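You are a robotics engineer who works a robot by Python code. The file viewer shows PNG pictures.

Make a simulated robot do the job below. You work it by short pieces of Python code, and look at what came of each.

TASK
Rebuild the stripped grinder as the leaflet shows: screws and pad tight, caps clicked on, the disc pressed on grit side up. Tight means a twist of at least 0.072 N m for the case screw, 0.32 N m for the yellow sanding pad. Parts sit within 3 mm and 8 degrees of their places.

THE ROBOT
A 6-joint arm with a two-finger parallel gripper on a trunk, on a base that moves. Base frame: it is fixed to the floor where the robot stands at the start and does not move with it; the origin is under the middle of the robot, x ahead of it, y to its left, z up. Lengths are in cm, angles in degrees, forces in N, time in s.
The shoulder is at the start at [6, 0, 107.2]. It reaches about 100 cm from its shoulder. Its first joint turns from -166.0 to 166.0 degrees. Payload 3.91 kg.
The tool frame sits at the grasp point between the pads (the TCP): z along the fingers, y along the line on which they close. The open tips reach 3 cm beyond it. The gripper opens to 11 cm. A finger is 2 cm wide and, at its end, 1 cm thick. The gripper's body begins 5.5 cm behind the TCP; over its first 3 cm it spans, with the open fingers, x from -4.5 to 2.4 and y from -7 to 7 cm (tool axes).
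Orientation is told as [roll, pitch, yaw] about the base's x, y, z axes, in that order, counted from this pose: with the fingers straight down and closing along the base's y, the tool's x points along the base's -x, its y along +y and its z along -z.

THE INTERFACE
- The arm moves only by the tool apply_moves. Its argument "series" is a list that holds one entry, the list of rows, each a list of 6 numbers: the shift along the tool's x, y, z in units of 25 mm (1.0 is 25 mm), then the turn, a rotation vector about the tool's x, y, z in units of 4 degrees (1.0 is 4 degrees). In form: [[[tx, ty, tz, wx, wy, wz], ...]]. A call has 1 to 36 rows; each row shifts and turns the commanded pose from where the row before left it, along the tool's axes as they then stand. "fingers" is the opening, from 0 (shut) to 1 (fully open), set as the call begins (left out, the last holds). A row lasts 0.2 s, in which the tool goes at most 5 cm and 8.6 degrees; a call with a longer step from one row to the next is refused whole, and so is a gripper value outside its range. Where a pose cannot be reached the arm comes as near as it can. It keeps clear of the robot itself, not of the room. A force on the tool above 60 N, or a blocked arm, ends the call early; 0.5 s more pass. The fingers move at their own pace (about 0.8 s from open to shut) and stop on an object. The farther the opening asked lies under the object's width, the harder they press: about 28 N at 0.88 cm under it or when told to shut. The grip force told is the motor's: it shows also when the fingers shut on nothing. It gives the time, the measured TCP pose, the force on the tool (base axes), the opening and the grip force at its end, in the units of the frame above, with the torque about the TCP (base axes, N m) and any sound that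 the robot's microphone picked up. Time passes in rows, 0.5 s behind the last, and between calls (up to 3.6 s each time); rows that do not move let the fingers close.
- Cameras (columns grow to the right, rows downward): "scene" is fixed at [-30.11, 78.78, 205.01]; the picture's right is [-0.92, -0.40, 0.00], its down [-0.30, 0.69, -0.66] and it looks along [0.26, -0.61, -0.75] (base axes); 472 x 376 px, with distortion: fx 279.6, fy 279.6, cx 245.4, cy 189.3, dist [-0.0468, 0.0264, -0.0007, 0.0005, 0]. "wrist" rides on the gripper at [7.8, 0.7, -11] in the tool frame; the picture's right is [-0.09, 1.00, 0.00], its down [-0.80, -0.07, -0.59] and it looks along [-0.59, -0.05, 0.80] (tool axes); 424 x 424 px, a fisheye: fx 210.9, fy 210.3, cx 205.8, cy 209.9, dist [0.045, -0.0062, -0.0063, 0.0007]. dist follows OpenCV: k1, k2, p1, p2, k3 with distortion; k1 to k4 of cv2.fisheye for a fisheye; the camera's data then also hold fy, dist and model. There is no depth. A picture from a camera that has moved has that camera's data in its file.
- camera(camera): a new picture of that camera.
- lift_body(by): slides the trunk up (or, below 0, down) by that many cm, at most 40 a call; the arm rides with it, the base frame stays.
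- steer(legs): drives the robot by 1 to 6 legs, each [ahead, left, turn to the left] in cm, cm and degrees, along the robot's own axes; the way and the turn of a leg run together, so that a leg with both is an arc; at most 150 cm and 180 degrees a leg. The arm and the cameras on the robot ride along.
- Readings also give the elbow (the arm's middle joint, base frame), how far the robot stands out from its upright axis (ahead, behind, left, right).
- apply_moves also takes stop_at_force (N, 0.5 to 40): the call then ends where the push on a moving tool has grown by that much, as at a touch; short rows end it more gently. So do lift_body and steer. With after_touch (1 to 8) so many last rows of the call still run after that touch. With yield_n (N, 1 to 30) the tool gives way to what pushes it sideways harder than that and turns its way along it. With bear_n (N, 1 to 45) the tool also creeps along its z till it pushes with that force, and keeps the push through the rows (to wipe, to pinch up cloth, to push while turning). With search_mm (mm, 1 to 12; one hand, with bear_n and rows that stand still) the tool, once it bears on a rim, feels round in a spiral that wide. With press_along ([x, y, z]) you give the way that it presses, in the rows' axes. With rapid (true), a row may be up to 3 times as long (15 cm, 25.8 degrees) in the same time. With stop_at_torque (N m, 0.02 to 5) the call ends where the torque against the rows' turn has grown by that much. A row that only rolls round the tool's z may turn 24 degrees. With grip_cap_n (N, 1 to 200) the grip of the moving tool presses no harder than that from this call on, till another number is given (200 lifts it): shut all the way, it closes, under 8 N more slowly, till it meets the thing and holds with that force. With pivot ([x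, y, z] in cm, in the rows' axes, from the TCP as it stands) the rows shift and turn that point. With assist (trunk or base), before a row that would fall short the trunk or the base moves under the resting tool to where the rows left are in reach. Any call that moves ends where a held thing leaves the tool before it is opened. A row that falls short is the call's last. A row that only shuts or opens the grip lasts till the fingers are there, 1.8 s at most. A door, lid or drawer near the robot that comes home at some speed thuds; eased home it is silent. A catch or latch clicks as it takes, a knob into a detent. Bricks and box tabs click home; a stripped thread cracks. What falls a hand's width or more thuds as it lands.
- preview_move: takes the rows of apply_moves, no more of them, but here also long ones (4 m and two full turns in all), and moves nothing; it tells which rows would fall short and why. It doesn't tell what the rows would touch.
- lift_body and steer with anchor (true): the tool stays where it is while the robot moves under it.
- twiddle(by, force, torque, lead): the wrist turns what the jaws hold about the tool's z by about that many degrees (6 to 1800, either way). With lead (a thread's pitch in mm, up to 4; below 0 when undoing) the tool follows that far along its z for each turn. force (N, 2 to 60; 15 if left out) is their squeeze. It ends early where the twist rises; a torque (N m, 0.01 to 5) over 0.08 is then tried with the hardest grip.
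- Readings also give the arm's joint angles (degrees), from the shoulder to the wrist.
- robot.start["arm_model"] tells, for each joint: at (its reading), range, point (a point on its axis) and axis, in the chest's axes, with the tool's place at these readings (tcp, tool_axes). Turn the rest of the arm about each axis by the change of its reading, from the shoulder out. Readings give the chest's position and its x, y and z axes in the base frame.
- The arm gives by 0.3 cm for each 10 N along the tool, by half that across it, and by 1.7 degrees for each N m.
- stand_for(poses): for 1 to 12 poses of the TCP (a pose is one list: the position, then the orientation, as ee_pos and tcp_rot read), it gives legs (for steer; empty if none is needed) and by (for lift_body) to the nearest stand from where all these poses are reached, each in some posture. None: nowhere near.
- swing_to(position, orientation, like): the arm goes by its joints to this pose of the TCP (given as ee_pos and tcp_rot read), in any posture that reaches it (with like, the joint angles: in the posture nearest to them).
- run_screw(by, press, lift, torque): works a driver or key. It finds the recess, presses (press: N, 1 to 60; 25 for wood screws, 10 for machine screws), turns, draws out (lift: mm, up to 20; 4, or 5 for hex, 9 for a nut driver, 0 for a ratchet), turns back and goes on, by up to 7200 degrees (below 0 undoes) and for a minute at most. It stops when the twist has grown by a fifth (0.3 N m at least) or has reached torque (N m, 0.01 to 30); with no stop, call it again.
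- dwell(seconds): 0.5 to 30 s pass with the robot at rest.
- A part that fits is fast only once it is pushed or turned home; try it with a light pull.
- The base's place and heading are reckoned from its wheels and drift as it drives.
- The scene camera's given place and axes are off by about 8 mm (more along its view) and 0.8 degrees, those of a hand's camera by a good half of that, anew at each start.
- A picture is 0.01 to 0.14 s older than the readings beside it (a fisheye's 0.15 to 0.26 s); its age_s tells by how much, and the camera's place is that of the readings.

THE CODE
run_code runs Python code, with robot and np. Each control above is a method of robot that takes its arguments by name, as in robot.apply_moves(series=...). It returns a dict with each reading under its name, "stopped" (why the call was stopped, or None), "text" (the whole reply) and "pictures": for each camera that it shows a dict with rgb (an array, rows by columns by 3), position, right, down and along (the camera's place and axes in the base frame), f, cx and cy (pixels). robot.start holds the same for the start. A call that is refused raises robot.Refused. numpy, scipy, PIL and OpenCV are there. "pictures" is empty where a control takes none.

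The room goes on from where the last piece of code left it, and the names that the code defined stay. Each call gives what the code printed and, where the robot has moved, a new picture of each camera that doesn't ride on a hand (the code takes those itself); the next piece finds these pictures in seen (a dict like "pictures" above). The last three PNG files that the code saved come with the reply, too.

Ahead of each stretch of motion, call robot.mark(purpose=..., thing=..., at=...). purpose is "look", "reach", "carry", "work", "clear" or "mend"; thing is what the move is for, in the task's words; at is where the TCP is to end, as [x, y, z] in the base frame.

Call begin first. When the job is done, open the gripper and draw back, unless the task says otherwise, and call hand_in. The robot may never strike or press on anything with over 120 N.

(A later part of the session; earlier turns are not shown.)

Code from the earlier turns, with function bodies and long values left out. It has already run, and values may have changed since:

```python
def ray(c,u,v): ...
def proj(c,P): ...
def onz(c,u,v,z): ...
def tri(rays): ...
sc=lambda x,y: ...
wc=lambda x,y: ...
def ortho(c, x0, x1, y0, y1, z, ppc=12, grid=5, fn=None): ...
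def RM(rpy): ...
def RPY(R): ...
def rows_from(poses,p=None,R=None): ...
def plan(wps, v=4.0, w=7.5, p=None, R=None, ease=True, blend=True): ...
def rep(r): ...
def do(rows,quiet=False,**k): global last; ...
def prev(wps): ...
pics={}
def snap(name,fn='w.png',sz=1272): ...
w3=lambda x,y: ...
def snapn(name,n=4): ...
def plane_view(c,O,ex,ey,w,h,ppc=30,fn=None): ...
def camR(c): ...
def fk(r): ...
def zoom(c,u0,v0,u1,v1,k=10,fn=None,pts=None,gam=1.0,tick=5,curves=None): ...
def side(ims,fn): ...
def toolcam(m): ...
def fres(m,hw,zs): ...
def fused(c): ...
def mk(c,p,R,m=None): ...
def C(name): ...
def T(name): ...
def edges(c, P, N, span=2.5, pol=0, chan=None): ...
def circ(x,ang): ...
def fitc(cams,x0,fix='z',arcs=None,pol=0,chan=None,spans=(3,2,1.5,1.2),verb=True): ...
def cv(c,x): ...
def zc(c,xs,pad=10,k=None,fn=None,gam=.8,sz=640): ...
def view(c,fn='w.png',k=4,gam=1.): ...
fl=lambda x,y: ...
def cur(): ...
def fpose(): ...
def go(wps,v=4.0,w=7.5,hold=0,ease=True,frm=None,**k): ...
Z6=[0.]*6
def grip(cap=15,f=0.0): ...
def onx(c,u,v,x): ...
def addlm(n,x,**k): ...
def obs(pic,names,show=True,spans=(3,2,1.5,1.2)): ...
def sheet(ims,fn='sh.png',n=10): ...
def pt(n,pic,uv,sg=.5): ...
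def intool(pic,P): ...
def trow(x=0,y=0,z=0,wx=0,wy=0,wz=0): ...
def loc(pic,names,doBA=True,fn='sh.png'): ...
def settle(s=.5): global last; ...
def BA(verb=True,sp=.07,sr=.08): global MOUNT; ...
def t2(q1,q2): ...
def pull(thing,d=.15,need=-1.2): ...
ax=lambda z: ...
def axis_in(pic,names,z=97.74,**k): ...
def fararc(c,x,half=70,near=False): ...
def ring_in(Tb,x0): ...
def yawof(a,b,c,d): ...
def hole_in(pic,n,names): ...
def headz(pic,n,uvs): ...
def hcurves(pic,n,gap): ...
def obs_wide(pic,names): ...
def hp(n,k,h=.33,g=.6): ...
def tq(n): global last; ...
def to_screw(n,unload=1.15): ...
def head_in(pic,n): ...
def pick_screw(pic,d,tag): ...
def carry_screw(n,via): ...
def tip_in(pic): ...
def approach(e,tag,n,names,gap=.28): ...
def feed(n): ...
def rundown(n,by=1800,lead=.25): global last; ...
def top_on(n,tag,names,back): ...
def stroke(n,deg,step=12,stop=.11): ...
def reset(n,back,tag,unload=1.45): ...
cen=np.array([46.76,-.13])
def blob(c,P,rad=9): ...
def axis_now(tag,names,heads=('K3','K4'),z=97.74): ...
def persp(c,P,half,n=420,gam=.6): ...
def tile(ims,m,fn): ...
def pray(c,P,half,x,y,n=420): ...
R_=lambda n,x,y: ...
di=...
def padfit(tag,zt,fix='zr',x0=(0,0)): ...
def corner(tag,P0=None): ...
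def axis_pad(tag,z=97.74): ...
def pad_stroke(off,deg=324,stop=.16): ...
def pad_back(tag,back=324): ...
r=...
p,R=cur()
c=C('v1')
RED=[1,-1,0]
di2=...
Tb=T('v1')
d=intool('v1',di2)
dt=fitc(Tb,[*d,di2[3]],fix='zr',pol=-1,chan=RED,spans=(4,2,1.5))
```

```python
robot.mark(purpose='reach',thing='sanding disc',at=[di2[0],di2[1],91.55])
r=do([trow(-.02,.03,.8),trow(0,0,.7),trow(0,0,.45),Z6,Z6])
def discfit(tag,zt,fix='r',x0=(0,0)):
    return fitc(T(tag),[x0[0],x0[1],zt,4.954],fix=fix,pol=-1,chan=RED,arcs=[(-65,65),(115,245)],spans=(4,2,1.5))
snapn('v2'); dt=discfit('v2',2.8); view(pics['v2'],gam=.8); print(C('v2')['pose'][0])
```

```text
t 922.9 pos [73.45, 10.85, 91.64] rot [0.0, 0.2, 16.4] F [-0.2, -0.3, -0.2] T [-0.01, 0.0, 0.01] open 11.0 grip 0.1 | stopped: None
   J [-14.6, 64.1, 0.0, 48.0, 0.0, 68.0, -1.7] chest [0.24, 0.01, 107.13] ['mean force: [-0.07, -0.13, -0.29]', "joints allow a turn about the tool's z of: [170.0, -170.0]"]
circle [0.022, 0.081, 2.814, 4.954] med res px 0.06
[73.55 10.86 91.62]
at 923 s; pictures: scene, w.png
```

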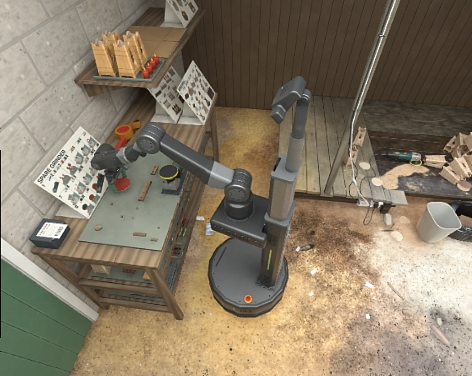

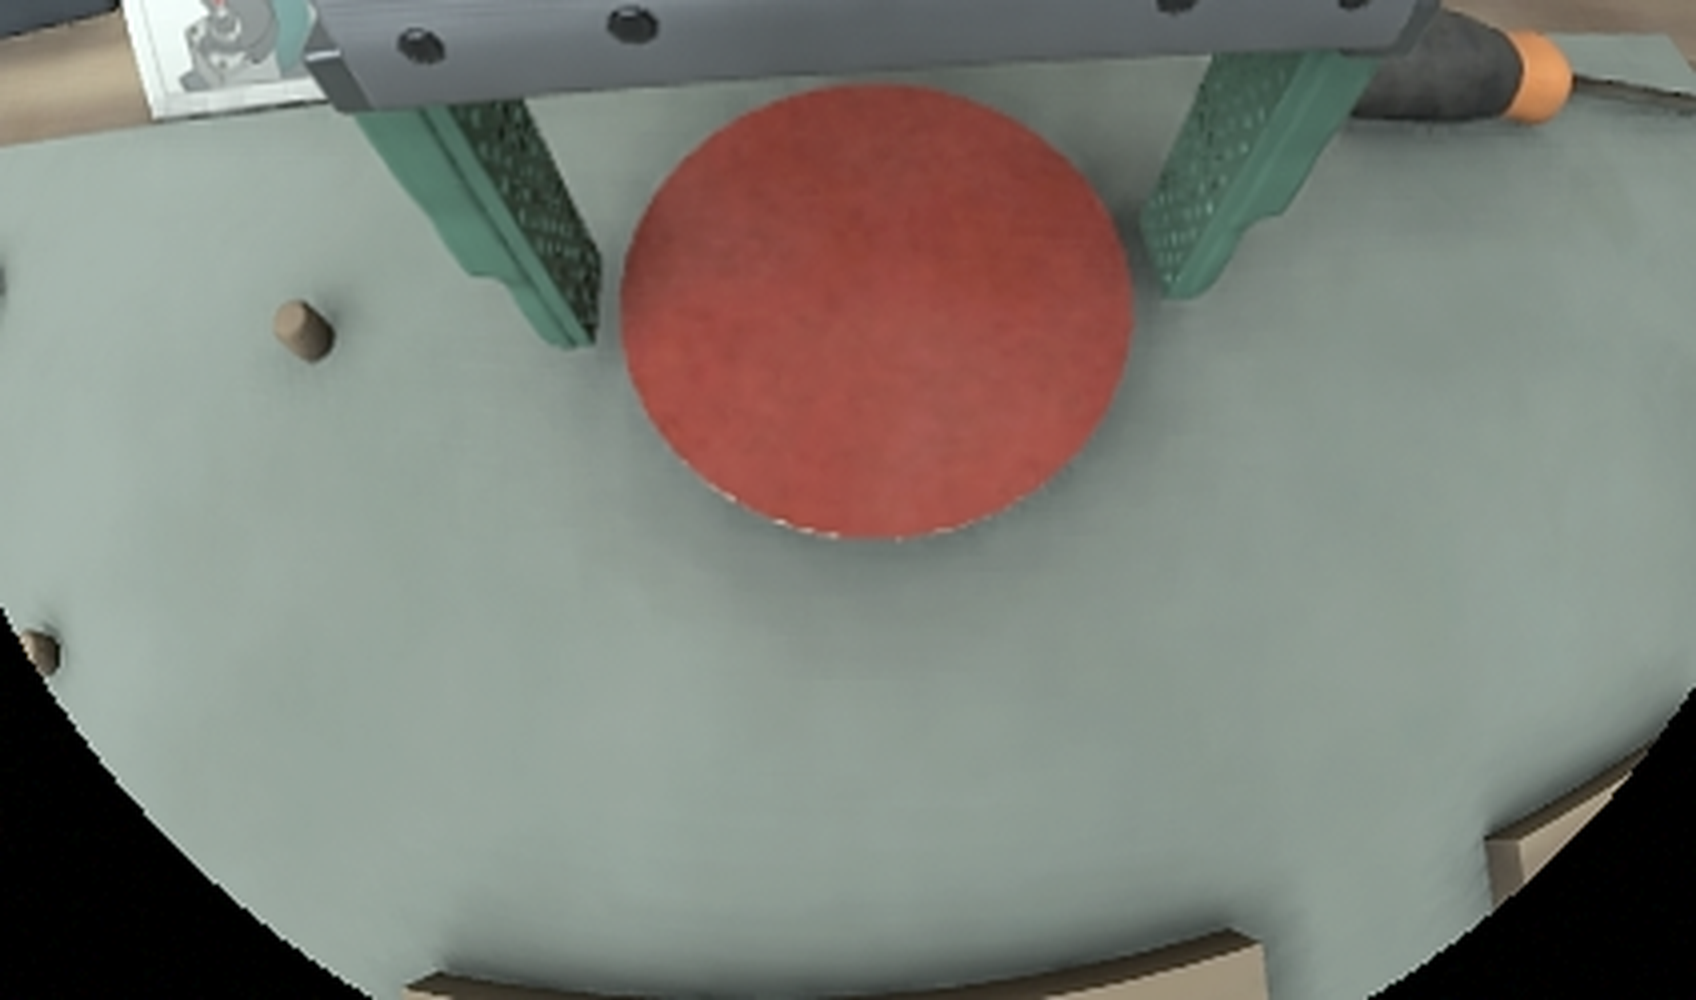

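```python
do([trow(0,.04,.15),Z6],quiet=True)
r=grip(10)
snapn('v3'); dt=discfit('v3',2.7)
if 9.5<r['opening']<10.2:
    robot.mark(purpose='carry',thing='sanding disc',at=[cen[0],cen[1],103.5])
    r=do([trow(0,0,-.3),trow(0,0,-.7),trow(0,0,-1.0),Z6,Z6])
    snapn('v4'); dt=discfit('v4',2.7); view(pics['v4'],gam=.8)
```

```text
t 924.9 pos [73.41, 10.99, 91.43] rot [0.0, 0.2, 16.4] F [0.6, 0.6, -0.7] T [0.0, 0.02, 0.01] open 9.92 grip 8.3 | stopped: None
   J [-14.7, 64.2, 0.0, 48.2, 0.0, 67.7, -1.7] chest [0.23, 0.01, 107.13] ['mean force: [0.07, 0.16, 0.22]', "joints allow a turn about the tool's z of: [170.0, -170.0]"]
circle [0.051, -0.003, 2.662, 4.954] med res px 0.07
t 925.9 pos [73.56, 11.05, 93.42] rot [0.0, 0.2, 16.4] F [-0.1, -0.3, 0.2] T [0.0, -0.03, 0.0] open 9.92 grip 7.7 | stopped: None
   J [-14.7, 62.7, 0.0, 47.7, 0.0, 69.7, -1.6] chest [0.23, 0.01, 107.13] ['mean force: [-0.29, -0.5, 0.69]', "joints allow a turn about the tool's z of: [170.0, -170.0]"]
circle [0.05, -0.005, 2.665, 4.954] med res px 0.05
at 926 s; pictures: scene, w.png
```

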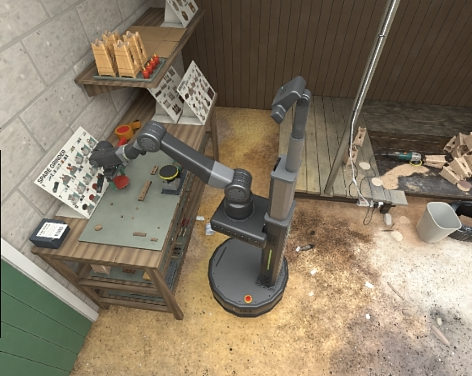

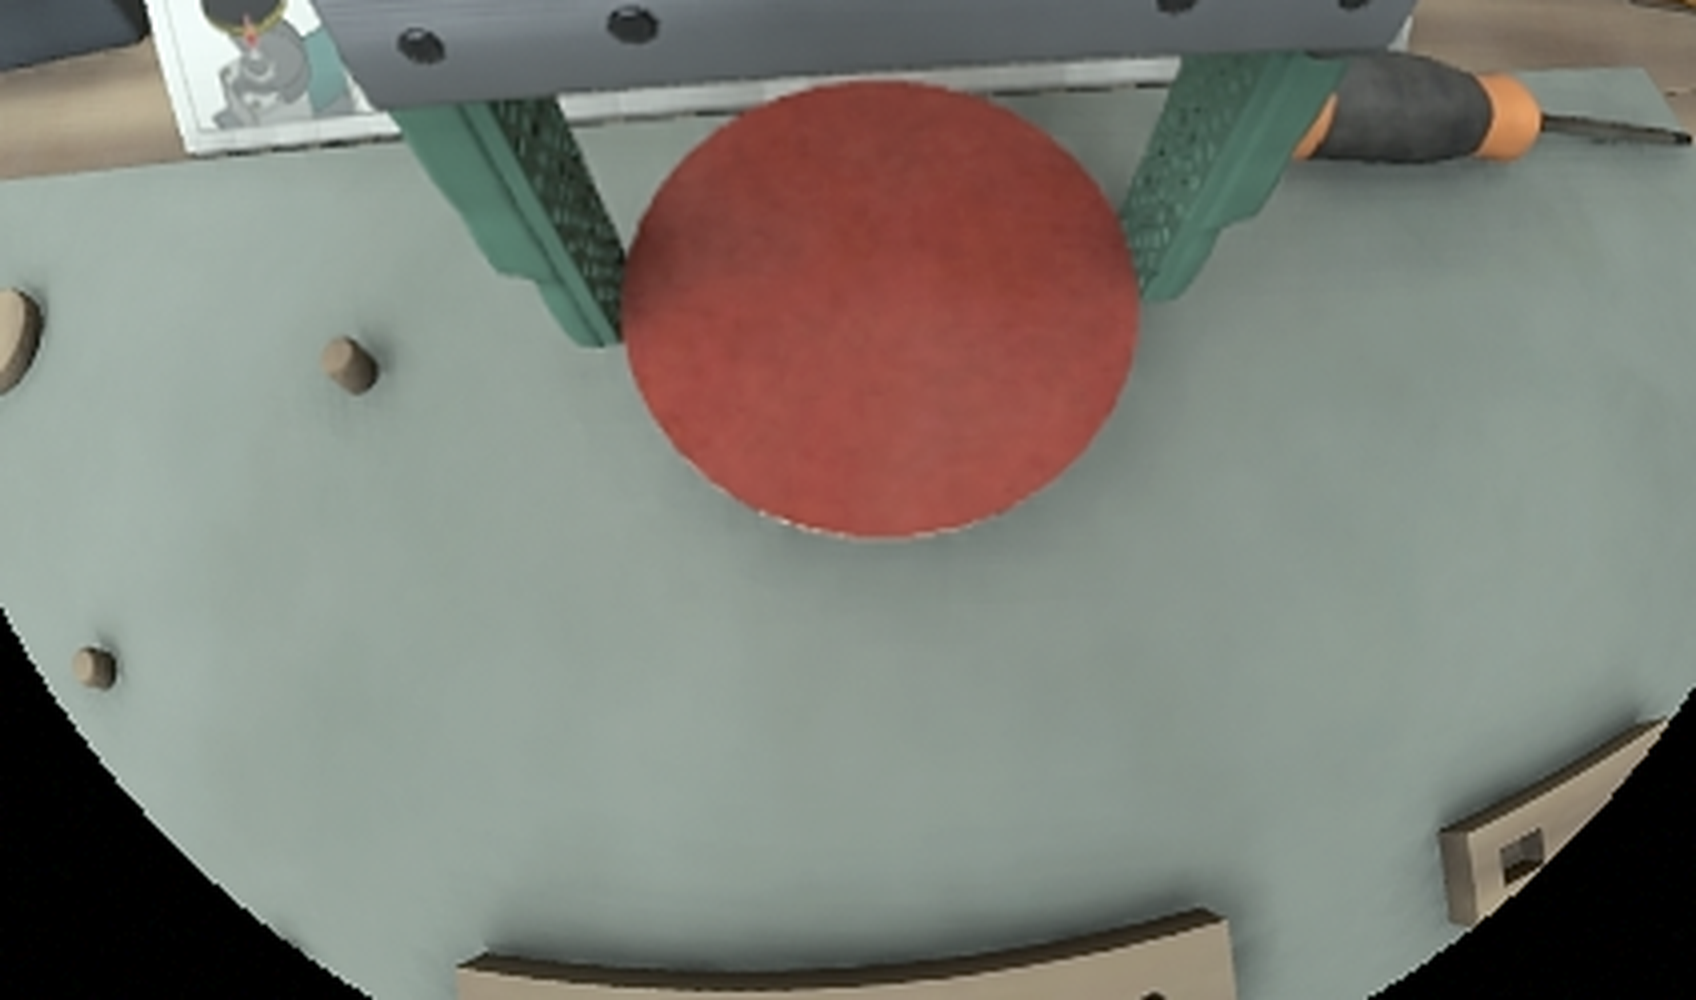

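```python
p=cur()[0]
go([((72,10.3,98.5),(0,0,16.4)),((63,6.6,104.3),(0,0,16.4)),((53,2.4,105),(0,0,16.4)),((cen[0]+.5,cen[1]+.2,104.6),(0,0,16.4)),((cen[0],cen[1],103.7),(0,0,16.4))],v=3.0,hold=2)
snapn('v5'); view(pics['v5'],gam=.8); d=axis_pad('v5',z=99.65); dt=discfit('v5',2.67); print(d-[dt[0],dt[1],3.22])
```

```text
t 929.9 pos [46.68, -0.38, 103.49] rot [0.1, 0.1, 16.4] F [0.2, -0.1, -0.1] T [0.02, -0.01, -0.03] open 9.92 grip 8.2 | stopped: None
   J [-8.8, 24.2, 0.0, 100.0, 0.0, 55.7, -7.6] chest [0.01, 0.03, 107.22] ['mean force: [0.15, -0.08, 0.06]', "joints allow a turn about the tool's z of: [180.0, -160.0]"]
mount [-0.09  0.21 -0.36  0.16 -0.27  0.13] rms 0.49
v5 pose [ 46.73  -0.34 103.53] [ 0.05  0.03 16.38] {'capN': 0.0, 'capF': 0.1}
axis in tool [-0.09  0.19  3.88] at boss [-0.1   0.19  8.23] heads off []
corner corr [ 0.   -0.07] axis [-0.09  0.12  3.88]
circle [0.051, -0.01, 2.666, 4.954] med res px 0.09
[-0.15  0.13  0.66]
at 930 s; pictures: scene, w.png, sh.png
```

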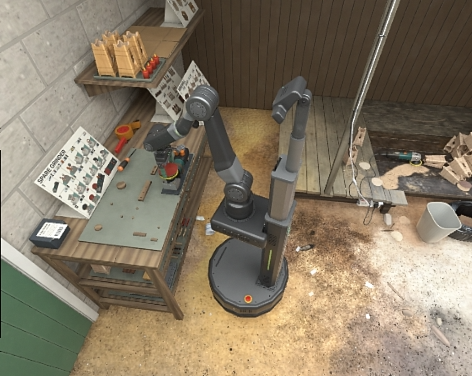

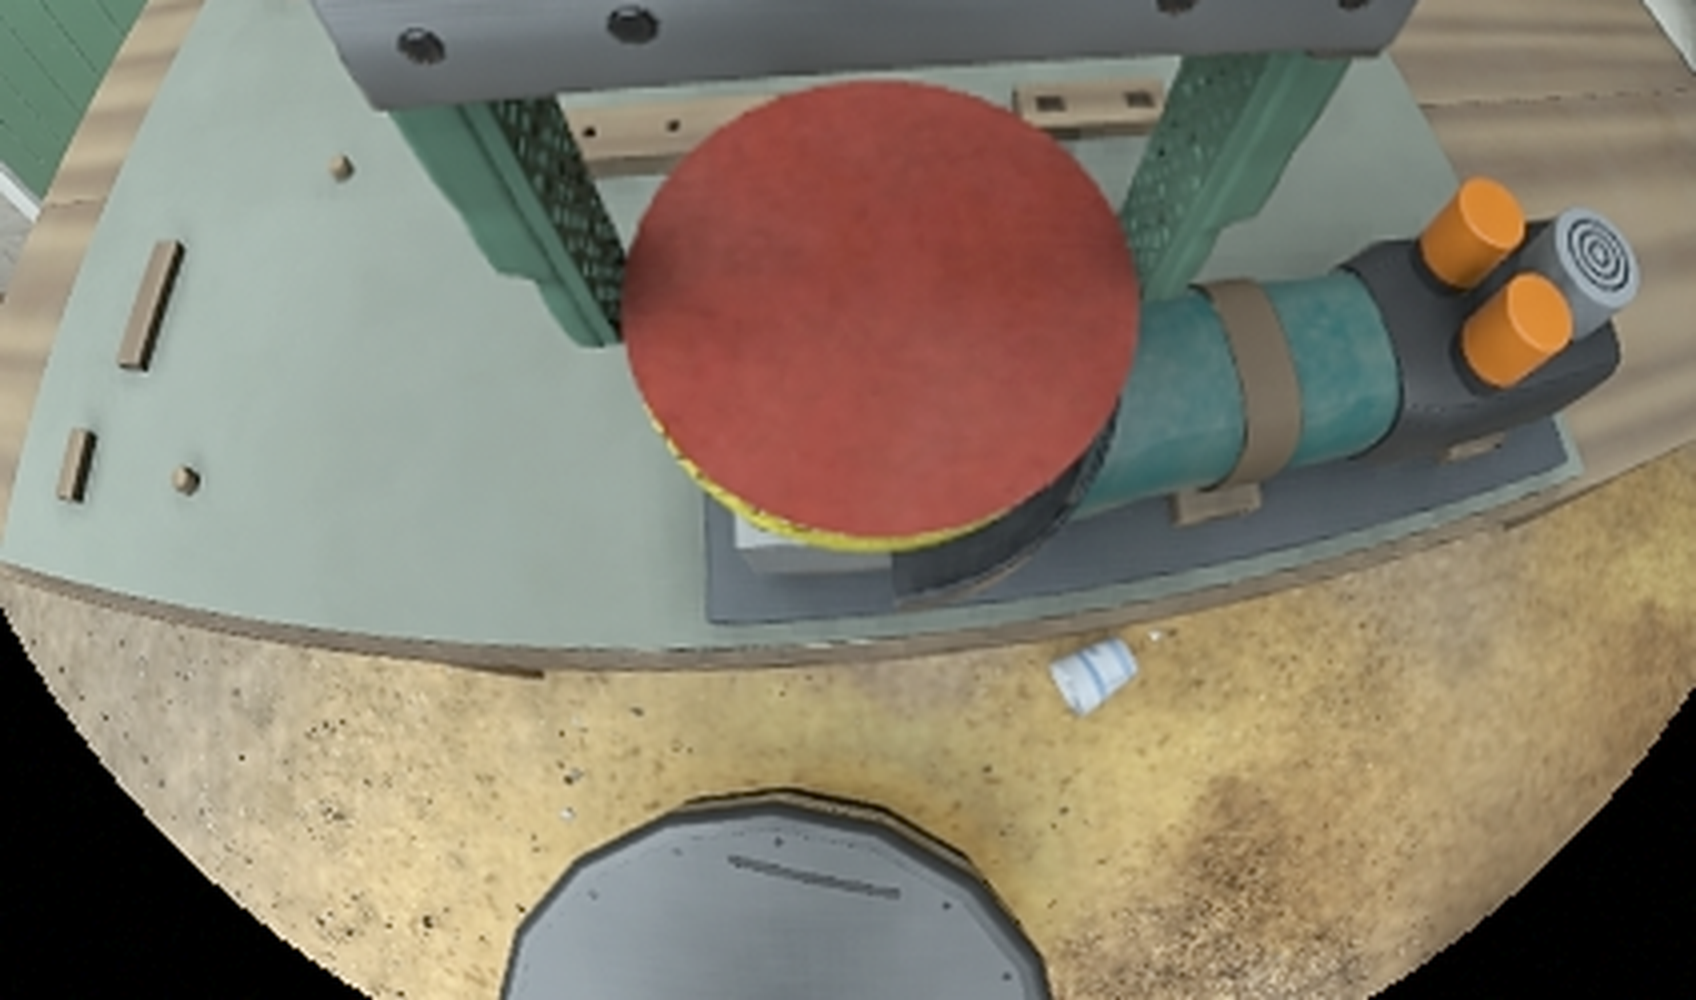

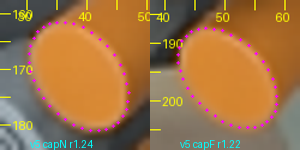

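```python
robot.mark(purpose='carry',thing='sanding disc',at=[cen[0],cen[1],102.7])
do([trow(-.10,.11,.25),trow(0,0,.15),Z6,Z6],quiet=True)
snapn('v6'); d=axis_pad('v6',z=99.65); dt=discfit('v6',2.67); print(d-[dt[0],dt[1],3.22])
```

```text
mount [-0.09  0.21 -0.36  0.16 -0.27  0.13] rms 0.49
v6 pose [ 46.77  -0.17 103.17] [ 0.07  0.08 16.32] {'capN': 0.1, 'capF': 0.0}
axis in tool [-0.01  0.04  3.52] at boss [-0.01  0.03  7.87] heads off []
corner corr [-0.03  0.02] axis [-0.04  0.05  3.52]
circle [0.054, -0.006, 2.657, 4.954] med res px 0.08
[-0.1   0.06  0.3 ]
at 931 s; pictures: scene, sh.png
```

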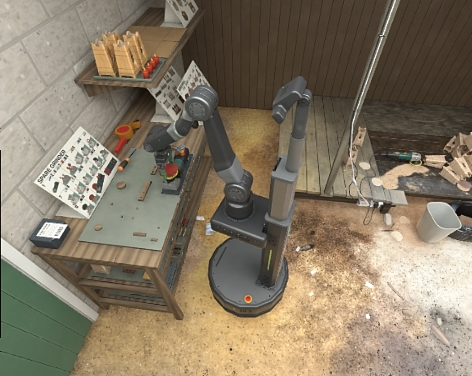

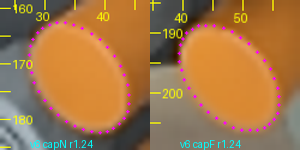

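```python
r=do([trow(-.05,.03,.08)]+[trow(0,0,.1)]*9,stop_at_force=3)
snapn('v7'); d=axis_pad('v7',z=99.65); dt=discfit('v7',2.67); print(d-[dt[0],dt[1],dt[2]+.2]); view(pics['v7'],gam=.8)
```

```text
t 932.5 pos [46.8, -0.12, 102.88] rot [0.0, 0.1, 16.4] F [0.7, 0.3, 1.7] T [-0.05, -0.03, 0.03] open 9.92 grip 8.3 | stopped: stopped in row 6: the force on the tool changed by as much as was asked; the commanded pose now lies on the row's line, as far along as the tool got
   J [-9.2, 25.0, 0.0, 100.4, -0.2, 54.6, -7.1] chest [0.01, 0.04, 107.22] ["joints allow a turn about the tool's z of: [180.0, -160.0]", "stopped in row 6: the force on the tool changed by as much as was asked; the commanded pose now lies on the row's line, as far along as the tool got"]
mount [-0.09  0.21 -0.36  0.16 -0.27  0.13] rms 0.49
v7 pose [ 46.79  -0.05 102.82] [-0.01  0.02 16.37] {'capN': 0.1, 'capF': 0.1}
axis in tool [ 0.05 -0.07  3.17] at boss [ 0.05 -0.07  7.52] heads off []
corner corr [-0.04 -0.04] axis [ 0.01 -0.11  3.17]
circle [0.053, -0.007, 2.657, 4.954] med res px 0.08
[-0.05 -0.1   0.31]
at 932 s; pictures: scene, sh.png, w.png
```

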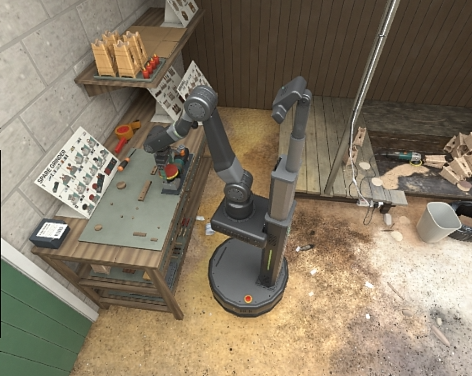

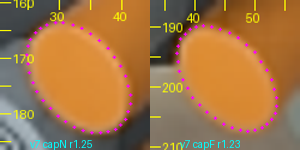

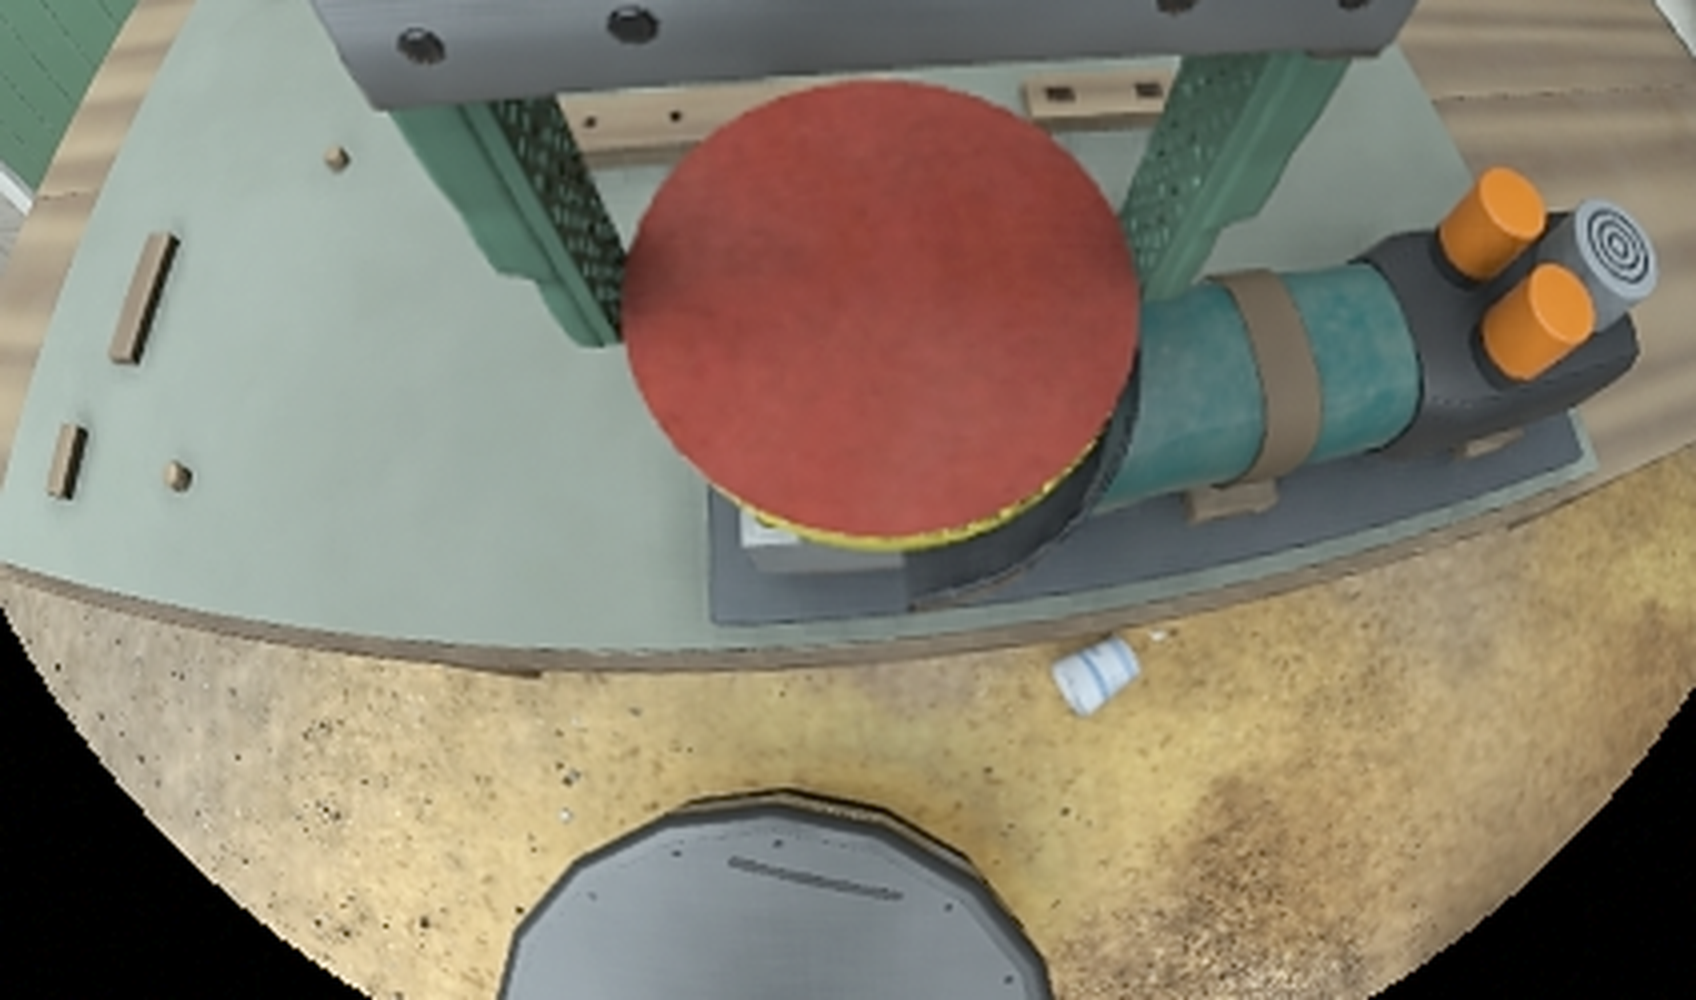

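```python
r=do([trow(0,-.07,0),Z6]+[trow(0,0,.08)]*5,stop_at_force=4)
snapn('v8'); d=axis_pad('v8',z=99.65); dt=discfit('v8',2.67); print(d-[dt[0],dt[1],dt[2]+.2]); view(pics['v8'],gam=.8)
```

```text
t 934.2 pos [46.91, -0.16, 102.91] rot [0.1, 0.2, 16.4] F [0.2, 0.5, 0.0] T [0.04, -0.02, 0.0] open 9.92 grip 8.4 | stopped: stopped in row 6: the force on the tool changed by as much as was asked; the commanded pose now lies on the row's line, as far along as the tool got
   J [-9.0, 25.2, 0.0, 100.2, 0.0, 54.6, -7.3] chest [0.01, 0.04, 107.22] ["joints allow a turn about the tool's z of: [180.0, -160.0]", "stopped in row 6: the force on the tool changed by as much as was asked; the commanded pose now lies on the row's line, as far along as the tool got"]
mount [-0.09  0.21 -0.36  0.16 -0.26  0.13] rms 0.49
v8 pose [ 46.9   -0.1  102.76] [ 0.08  0.15 16.31] {'capN': 0.1, 'capF': 0.1}
axis in tool [0.14 0.   3.11] at boss [ 0.13 -0.    7.46] heads off []
corner corr [-0.03 -0.  ] axis [0.1  0.   3.11]
circle [0.048, -0.005, 2.662, 4.954] med res px 0.08
[0.06 0.01 0.25]
at 934 s; pictures: scene, sh.png, w.png
```

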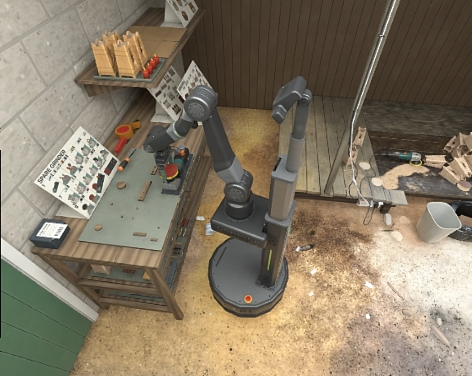

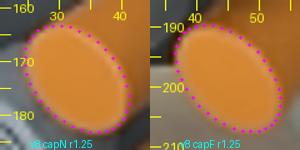

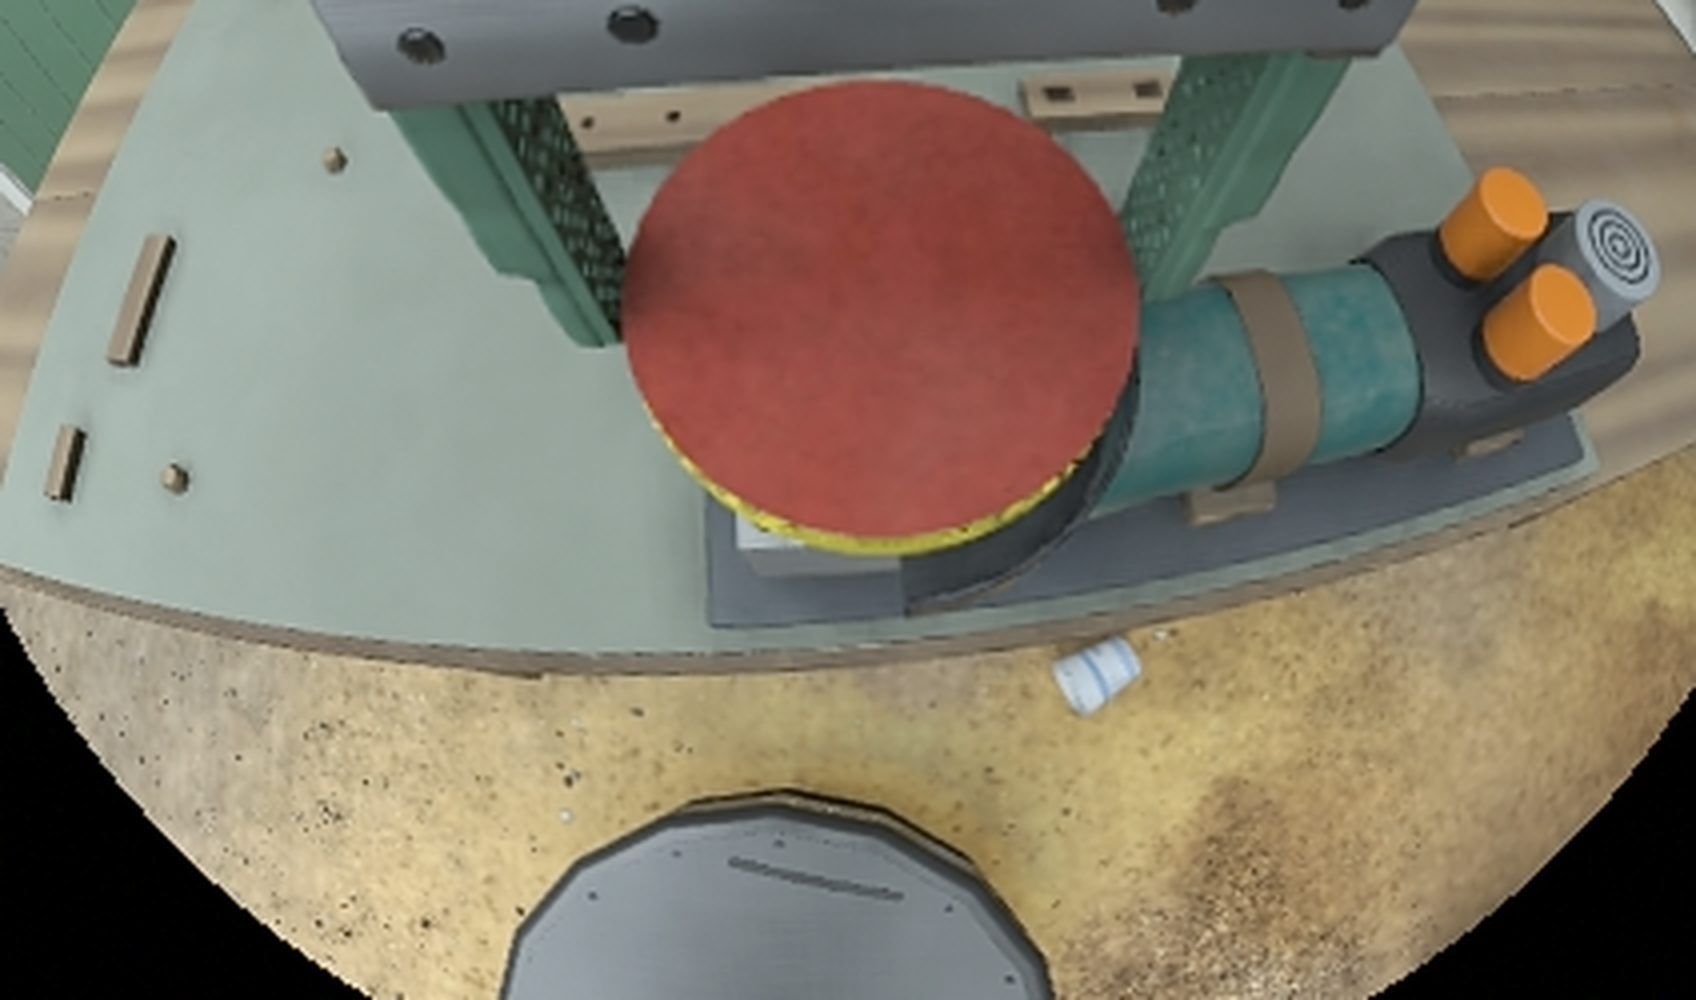

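```python
r=do([Z6,Z6],fingers=1.0)
snapn('v9'); d=axis_pad('v9',z=99.65); dt=discfit('v9',2.9); print(d-[dt[0],dt[1],dt[2]+.2]); view(pics['v9'],gam=.8)
```

```text
t 935.0 pos [46.95, -0.16, 102.87] rot [0.1, 0.2, 16.3] F [0.1, 0.7, -0.2] T [-0.03, -0.01, -0.04] open 11.01 grip 0.1 | stopped: None
   J [-9.0, 25.1, 0.0, 100.2, 0.0, 54.8, -7.3] chest [0.01, 0.03, 107.22] ['mean force: [-0.18, 0.12, -0.04]', "joints allow a turn about the tool's z of: [180.0, -160.0]"]
mount [-0.09  0.21 -0.36  0.16 -0.26  0.13] rms 0.49
v9 pose [ 46.86  -0.17 102.82] [ 0.07  0.14 16.3 ] {'capN': 0.1, 'capF': 0.0}
axis in tool [0.08 0.06 3.17] at boss [0.07 0.05 7.52] heads off []
corner corr [-0.01 -0.05] axis [0.07 0.01 3.17]
circle [0.05, 0.031, 3.013, 4.954] med res px 0.08
[ 0.02 -0.02 -0.04]
at 935 s; pictures: scene, sh.png, w.png
```

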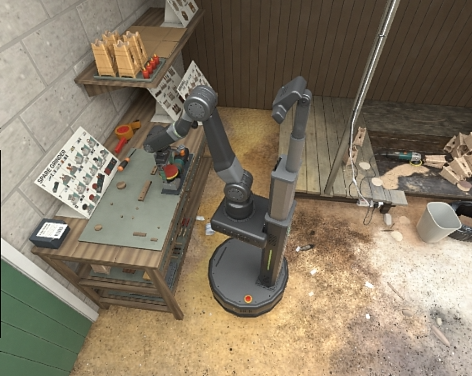

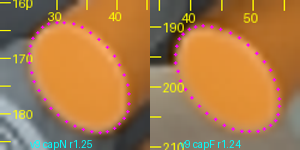

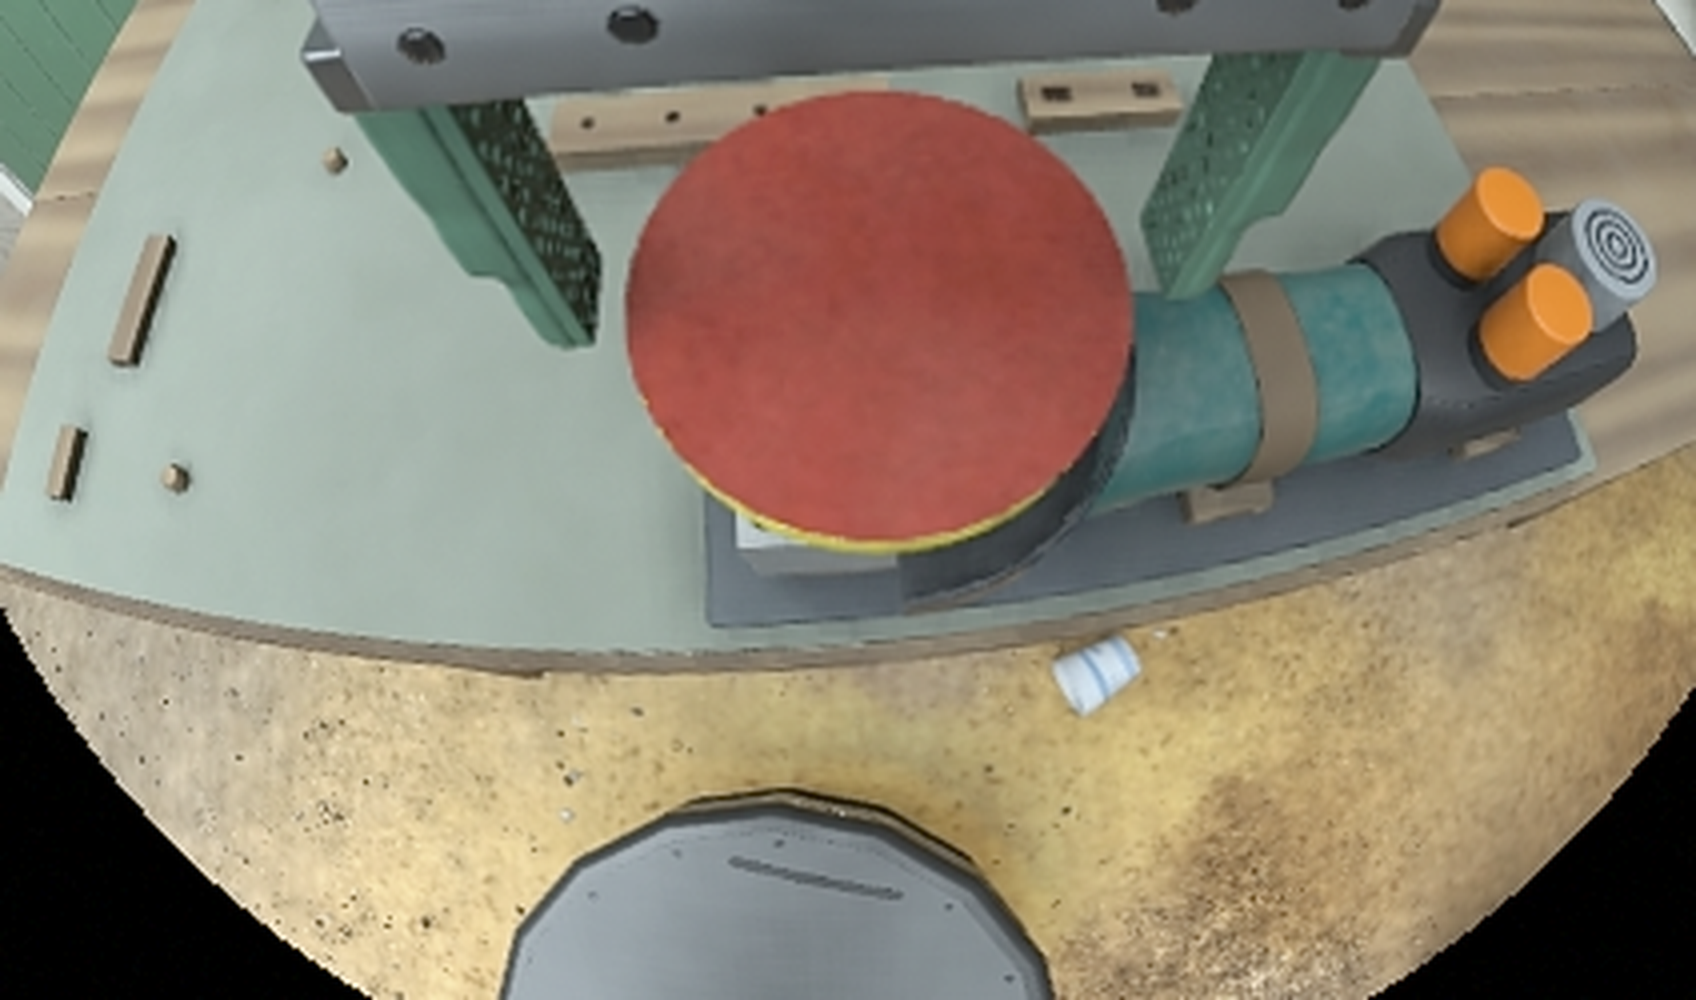

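```python
robot.mark(purpose='work',thing='sanding disc',at=[cen[0],cen[1],103.05])
do([trow(0,0,-.5),trow(0,0,-.5)],quiet=True)
r=do([Z6],fingers=.3,quiet=True); print(r['opening'],r['ee_pos'])
r=do([trow(0,0,.3),trow(0,0,.25)]+[Z6]*14,bear_n=35)
print(r['text'])
snapn('v10'); dt=discfit('v10',3.2); d=axis_pad('v10',z=99.65)
```

```text
3.5 [46.69, -0.05, 103.72]
t 945.5 pos [46.77, -0.04, 102.95] rot [-0.2, -0.6, 16.5] F [-1.4, 0.5, 33.6] T [0.05, 0.14, -0.04] open 3.57 grip 8.8 | stopped: None
   J [-9.1, 25.1, 0.0, 100.3, -0.1, 54.1, -7.3] chest [-0.11, 0.02, 107.2] ['mean force: [-0.45, 0.77, 34.05]', "joints allow a turn about the tool's z of: [180.0, -160.0]"]
t: 945.5
ee_pos: [46.77, -0.04, 102.95]
tcp_rot: [-0.2, -0.6, 16.5]
wrist_force: [-1.4, 0.5, 33.6]
mean force: [-0.45, 0.77, 34.05]
ft_torque: [0.05, 0.14, -0.04]
opening: 3.57
grasp_force: 8.8
joint angles: [-9.1, 25.1, 0.0, 100.3, -0.1, 54.1, -7.3]
elbow: [19.33, 2.23, 148.26]
joints allow a turn about the tool's z of: [180.0, -160.0]
trunk travel left (down, up): [-48.7, 5.3]
robot x, y, heading: [0.15, 0.38, 0.1]
stands out: [51.5, 28.0, 28.0, 28.0]
chest position: [-0.11, 0.02, 107.2]
chest axes: [[1.0, 0.0, 0.0011], [0.0, 1.0, -0.0002], [-0.0011, 0.0002, 1.0]]
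circle [0.064, -0.037, 3.19, 4.954] med res px 0.15
mount [-0.09  0.21 -0.36  0.16 -0.26  0.13] rms 0.49
v10 pose [ 46.81  -0.06 102.94] [-0.16 -0.61 16.44] {'capN': 0.1, 'capF': 0.0}
axis in tool [ 0.1  -0.04  3.29] at boss [ 0.15 -0.03  7.64] heads off []
corner corr [-0.    0.02] axis [ 0.09 -0.02  3.29]
at 946 s; pictures: scene, sh.png
```

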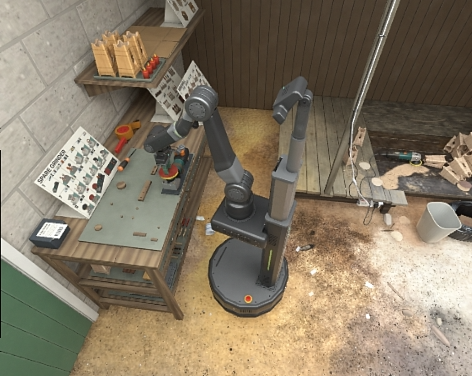

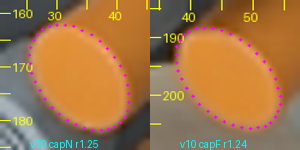

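```python
robot.mark(purpose='work',thing='sanding disc',at=[cen[0],cen[1],102.9])
do([trow(0,0,-.8),trow(0,0,-.75)],quiet=True)
r=do([Z6],fingers=1.0,grip_cap_n=200,quiet=True)
snapn('v11'); dt=discfit('v11',3.6); print(r['opening'],r['ee_pos'],r['wrist_force'])
r=do([trow(dt[0]*.6,dt[1]*.6,(dt[2]-3.09)*.6),trow(0,0,(dt[2]-3.09)*.4),Z6,Z6])
snapn('v12'); dt=discfit('v12',3.1); print(C('v12')['pose'][0])
```

```text
circle [0.092, -0.005, 3.306, 4.954] med res px 0.08
11.0 [46.93, -0.16, 103.18] [-0.9, -0.9, -0.3]
t 948.1 pos [46.66, -0.09, 102.87] rot [-0.2, -0.1, 16.4] F [-0.4, 0.4, -0.5] T [-0.02, 0.02, 0.0] open 11.0 grip 0.0 | stopped: None
   J [-9.1, 24.9, 0.0, 100.4, -0.2, 54.6, -7.3] chest [-0.01, -0.1, 107.27] ['mean force: [0.2, -0.62, -0.09]', "joints allow a turn about the tool's z of: [180.0, -160.0]"]
circle [-0.033, 0.005, 3.09, 4.954] med res px 0.06
[ 46.79  -0.11 102.84]
at 948 s; pictures: scene
```

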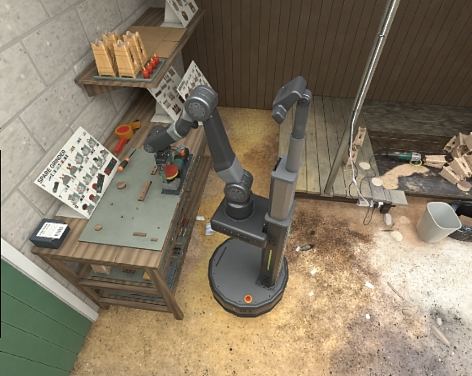

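```python
r=do([Z6,Z6,Z6],fingers=.87,grip_cap_n=5)
r=do([trow(0,0,-.03)]*3+[Z6]*4)
snapn('v13'); dt=discfit('v13',3.1); print(C('v13')['pose'][0],'disc top',C('v13')['pose'][0][2]-dt[2])
```

```text
t 950.9 pos [46.65, -0.09, 102.87] rot [0.1, 0.1, 16.5] F [-0.3, 0.4, 0.4] T [0.04, 0.02, 0.03] open 9.9 grip 5.4 | stopped: None
   J [-9.0, 24.9, 0.0, 100.3, 0.0, 54.8, -7.5] chest [-0.01, -0.09, 107.27] ['mean force: [-0.27, 0.17, 0.89]', "joints allow a turn about the tool's z of: [180.0, -160.0]"]
t 952.4 pos [46.71, -0.05, 102.94] rot [0.1, 0.0, 16.5] F [0.9, 0.3, 0.5] T [0.01, -0.04, -0.02] open 9.74 grip 0.0 | stopped: stopped in row 5: the held thing left the tool; the commanded pose is now the measured one
   J [-9.1, 24.9, 0.0, 100.2, 0.0, 54.9, -7.3] chest [-0.01, -0.09, 107.27] ['mean force: [-0.59, 0.11, 1.28]', "joints allow a turn about the tool's z of: [180.0, -160.0]", 'stopped in row 5: the held thing left the tool; the commanded pose is now the measured one']
circle [0.019, -0.098, 3.167, 4.954] med res px 0.07
[ 46.77  -0.03 103.01] disc top 99.83803954743689
at 952 s; pictures: scene
```

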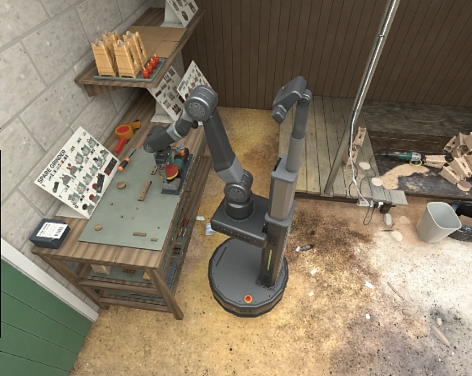

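```python
do([Z6,trow(0,-.06,.25),trow(0,0,.22),Z6],fingers=1.0,quiet=True)
r=do([Z6,Z6,Z6],fingers=.85,grip_cap_n=6)
snapn('v14'); da=discfit('v14',2.7); print(C('v14')['pose'][0])
r=do([trow(0,0,-.06)]*4+[Z6]*2)
snapn('v15'); db=discfit('v15',2.9); print(C('v15')['pose'][0], 'disc sank in the hand by',db[2]-da[2])
side([zoom(pics[n],150,100,260,150,7,gam=.8) for n in ('v14','v15')],'z.png')
```

```text
t 955.4 pos [46.72, -0.32, 102.57] rot [0.0, 0.3, 16.5] F [-2.7, -0.8, 1.7] T [0.0, 0.05, 0.0] open 9.96 grip 4.5 | stopped: None
   J [-9.0, 25.5, 0.0, 100.3, -0.1, 54.6, -7.4] chest [-0.04, -0.11, 107.27] ['mean force: [-0.79, -0.56, 0.55]', "joints allow a turn about the tool's z of: [180.0, -160.0]"]
circle [-0.01, -0.005, 2.72, 4.954] med res px 0.09
[ 46.81  -0.18 102.57]
t 956.7 pos [46.72, -0.32, 102.58] rot [-0.1, 0.4, 16.5] F [-2.8, -2.1, -3.0] T [-0.06, 0.06, -0.06] open 9.96 grip 4.5 | stopped: None
   J [-9.0, 25.4, 0.0, 100.3, 0.0, 54.6, -7.4] chest [0.0, -0.11, 107.26] ['mean force: [-0.88, -0.98, -2.09]', "joints allow a turn about the tool's z of: [180.0, -160.0]"]
circle [-0.003, -0.011, 2.712, 4.954] med res px 0.09
[ 46.81  -0.18 102.58] disc sank in the hand by -0.008574101132797551
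at 957 s; pictures: scene, z.png
```

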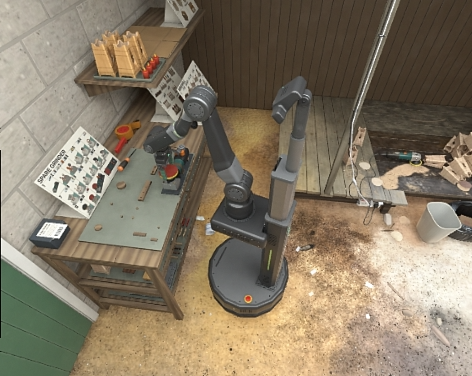

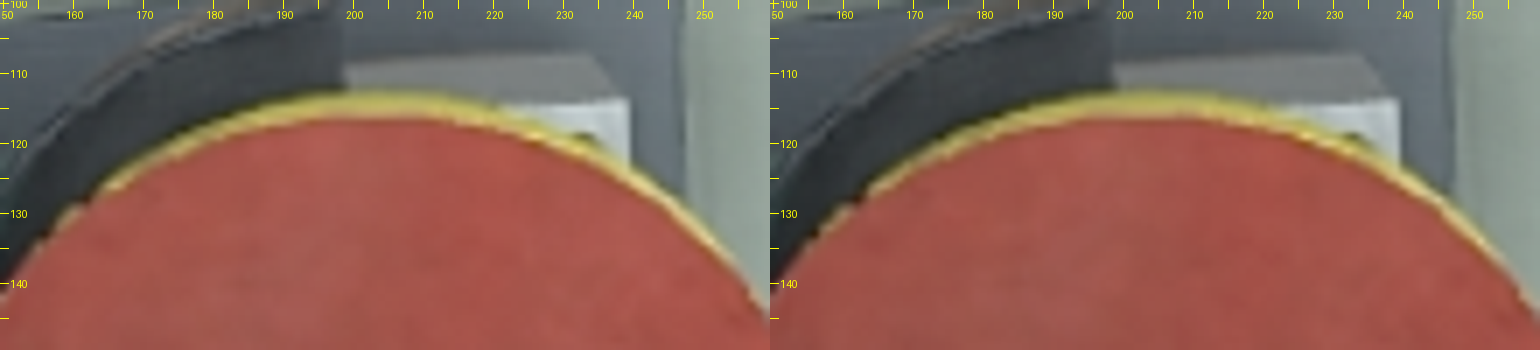

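```python
r=do([trow(0,0,-.05)]*3+[Z6]*3,fingers=.85,grip_cap_n=3)
snapn('v16'); db=discfit('v16',2.9); print(C('v16')['pose'][0], 'disc sank in the hand by',db[2]-da[2])
side([zoom(pics[n],150,100,260,150,7,gam=.8) for n in ('v14','v16')],'z.png')
```

```text
t 958.1 pos [46.72, -0.21, 102.89] rot [0.1, 0.0, 16.5] F [0.2, 0.4, 0.0] T [0.03, -0.01, -0.01] open 9.96 grip 2.9 | stopped: None
   J [-8.9, 25.0, 0.0, 100.3, 0.2, 54.6, -7.6] chest [-0.01, -0.09, 107.28] ['mean force: [0.0, 0.83, -1.76]', "joints allow a turn about the tool's z of: [180.0, -160.0]"]
circle [0.028, -0.01, 2.999, 4.954] med res px 0.09
[ 46.82  -0.14 102.88] disc sank in the hand by 0.27839802621587184
at 958 s; pictures: scene, z.png
```

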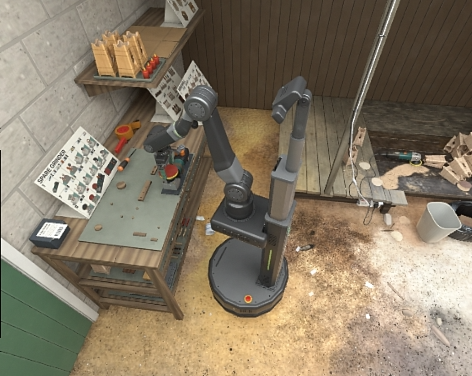

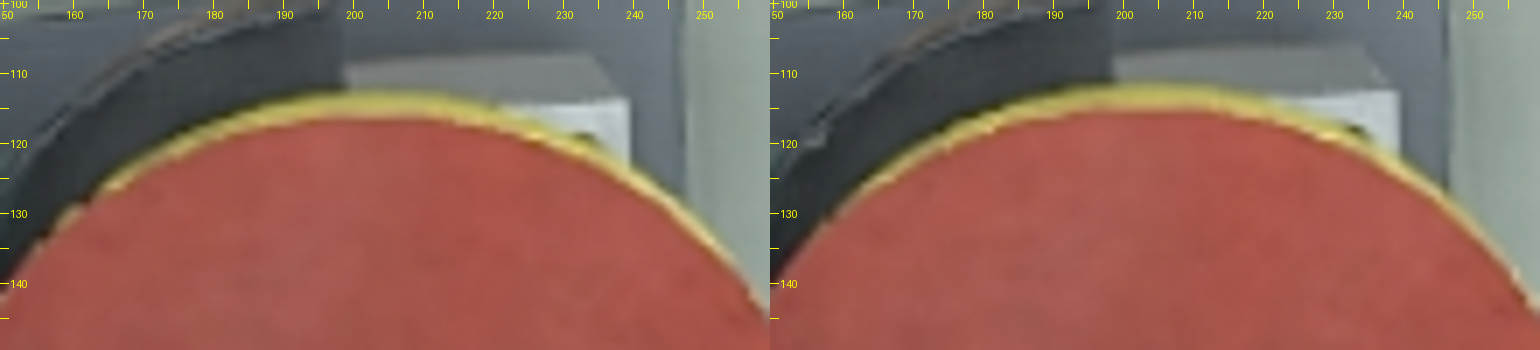

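```python
r=do([trow(0,0,-.035)]*2+[Z6]*4)
snapn('v17'); dc=discfit('v17',3.05); print(C('v17')['pose'][0],'disc top',C('v17')['pose'][0][2]-dc[2])
if not r['stopped']:
    r=do([trow(0,0,-.035)]*2+[Z6]*4)
    snapn('v18'); dc=discfit('v18',3.1); print(C('v18')['pose'][0],'disc top',C('v18')['pose'][0][2]-dc[2])
```

```text
t 959.3 pos [46.7, -0.21, 102.94] rot [0.1, 0.0, 16.5] F [0.4, 0.8, -0.4] T [0.01, -0.04, 0.0] open 9.95 grip 2.5 | stopped: None
   J [-8.9, 24.9, 0.0, 100.3, 0.1, 54.8, -7.6] chest [-0.01, -0.09, 107.27] ['mean force: [-0.39, 0.85, 0.19]', "joints allow a turn about the tool's z of: [180.0, -160.0]"]
circle [-0.016, -0.013, 3.129, 4.954] med res px 0.08
[ 46.76  -0.19 102.86] disc top 99.73274795984248
t 960.4 pos [46.81, -0.07, 102.98] rot [0.0, 0.1, 16.5] F [-1.3, -0.5, 0.1] T [-0.09, 0.01, -0.06] open 9.25 grip 0.0 | stopped: stopped in row 4: the held thing left the tool; the commanded pose is now the measured one
   J [-9.0, 24.9, 0.0, 100.2, 0.0, 54.9, -7.5] chest [-0.02, -0.1, 107.27] ['mean force: [-0.29, 0.12, 0.08]', "joints allow a turn about the tool's z of: [180.0, -160.0]", 'stopped in row 4: the held thing left the tool; the commanded pose is now the measured one']
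circle [-0.065, 0.024, 3.185, 4.954] med res px 0.10
[ 46.87  -0.14 103.  ] disc top 99.81479666463763
at 960 s; pictures: scene
```

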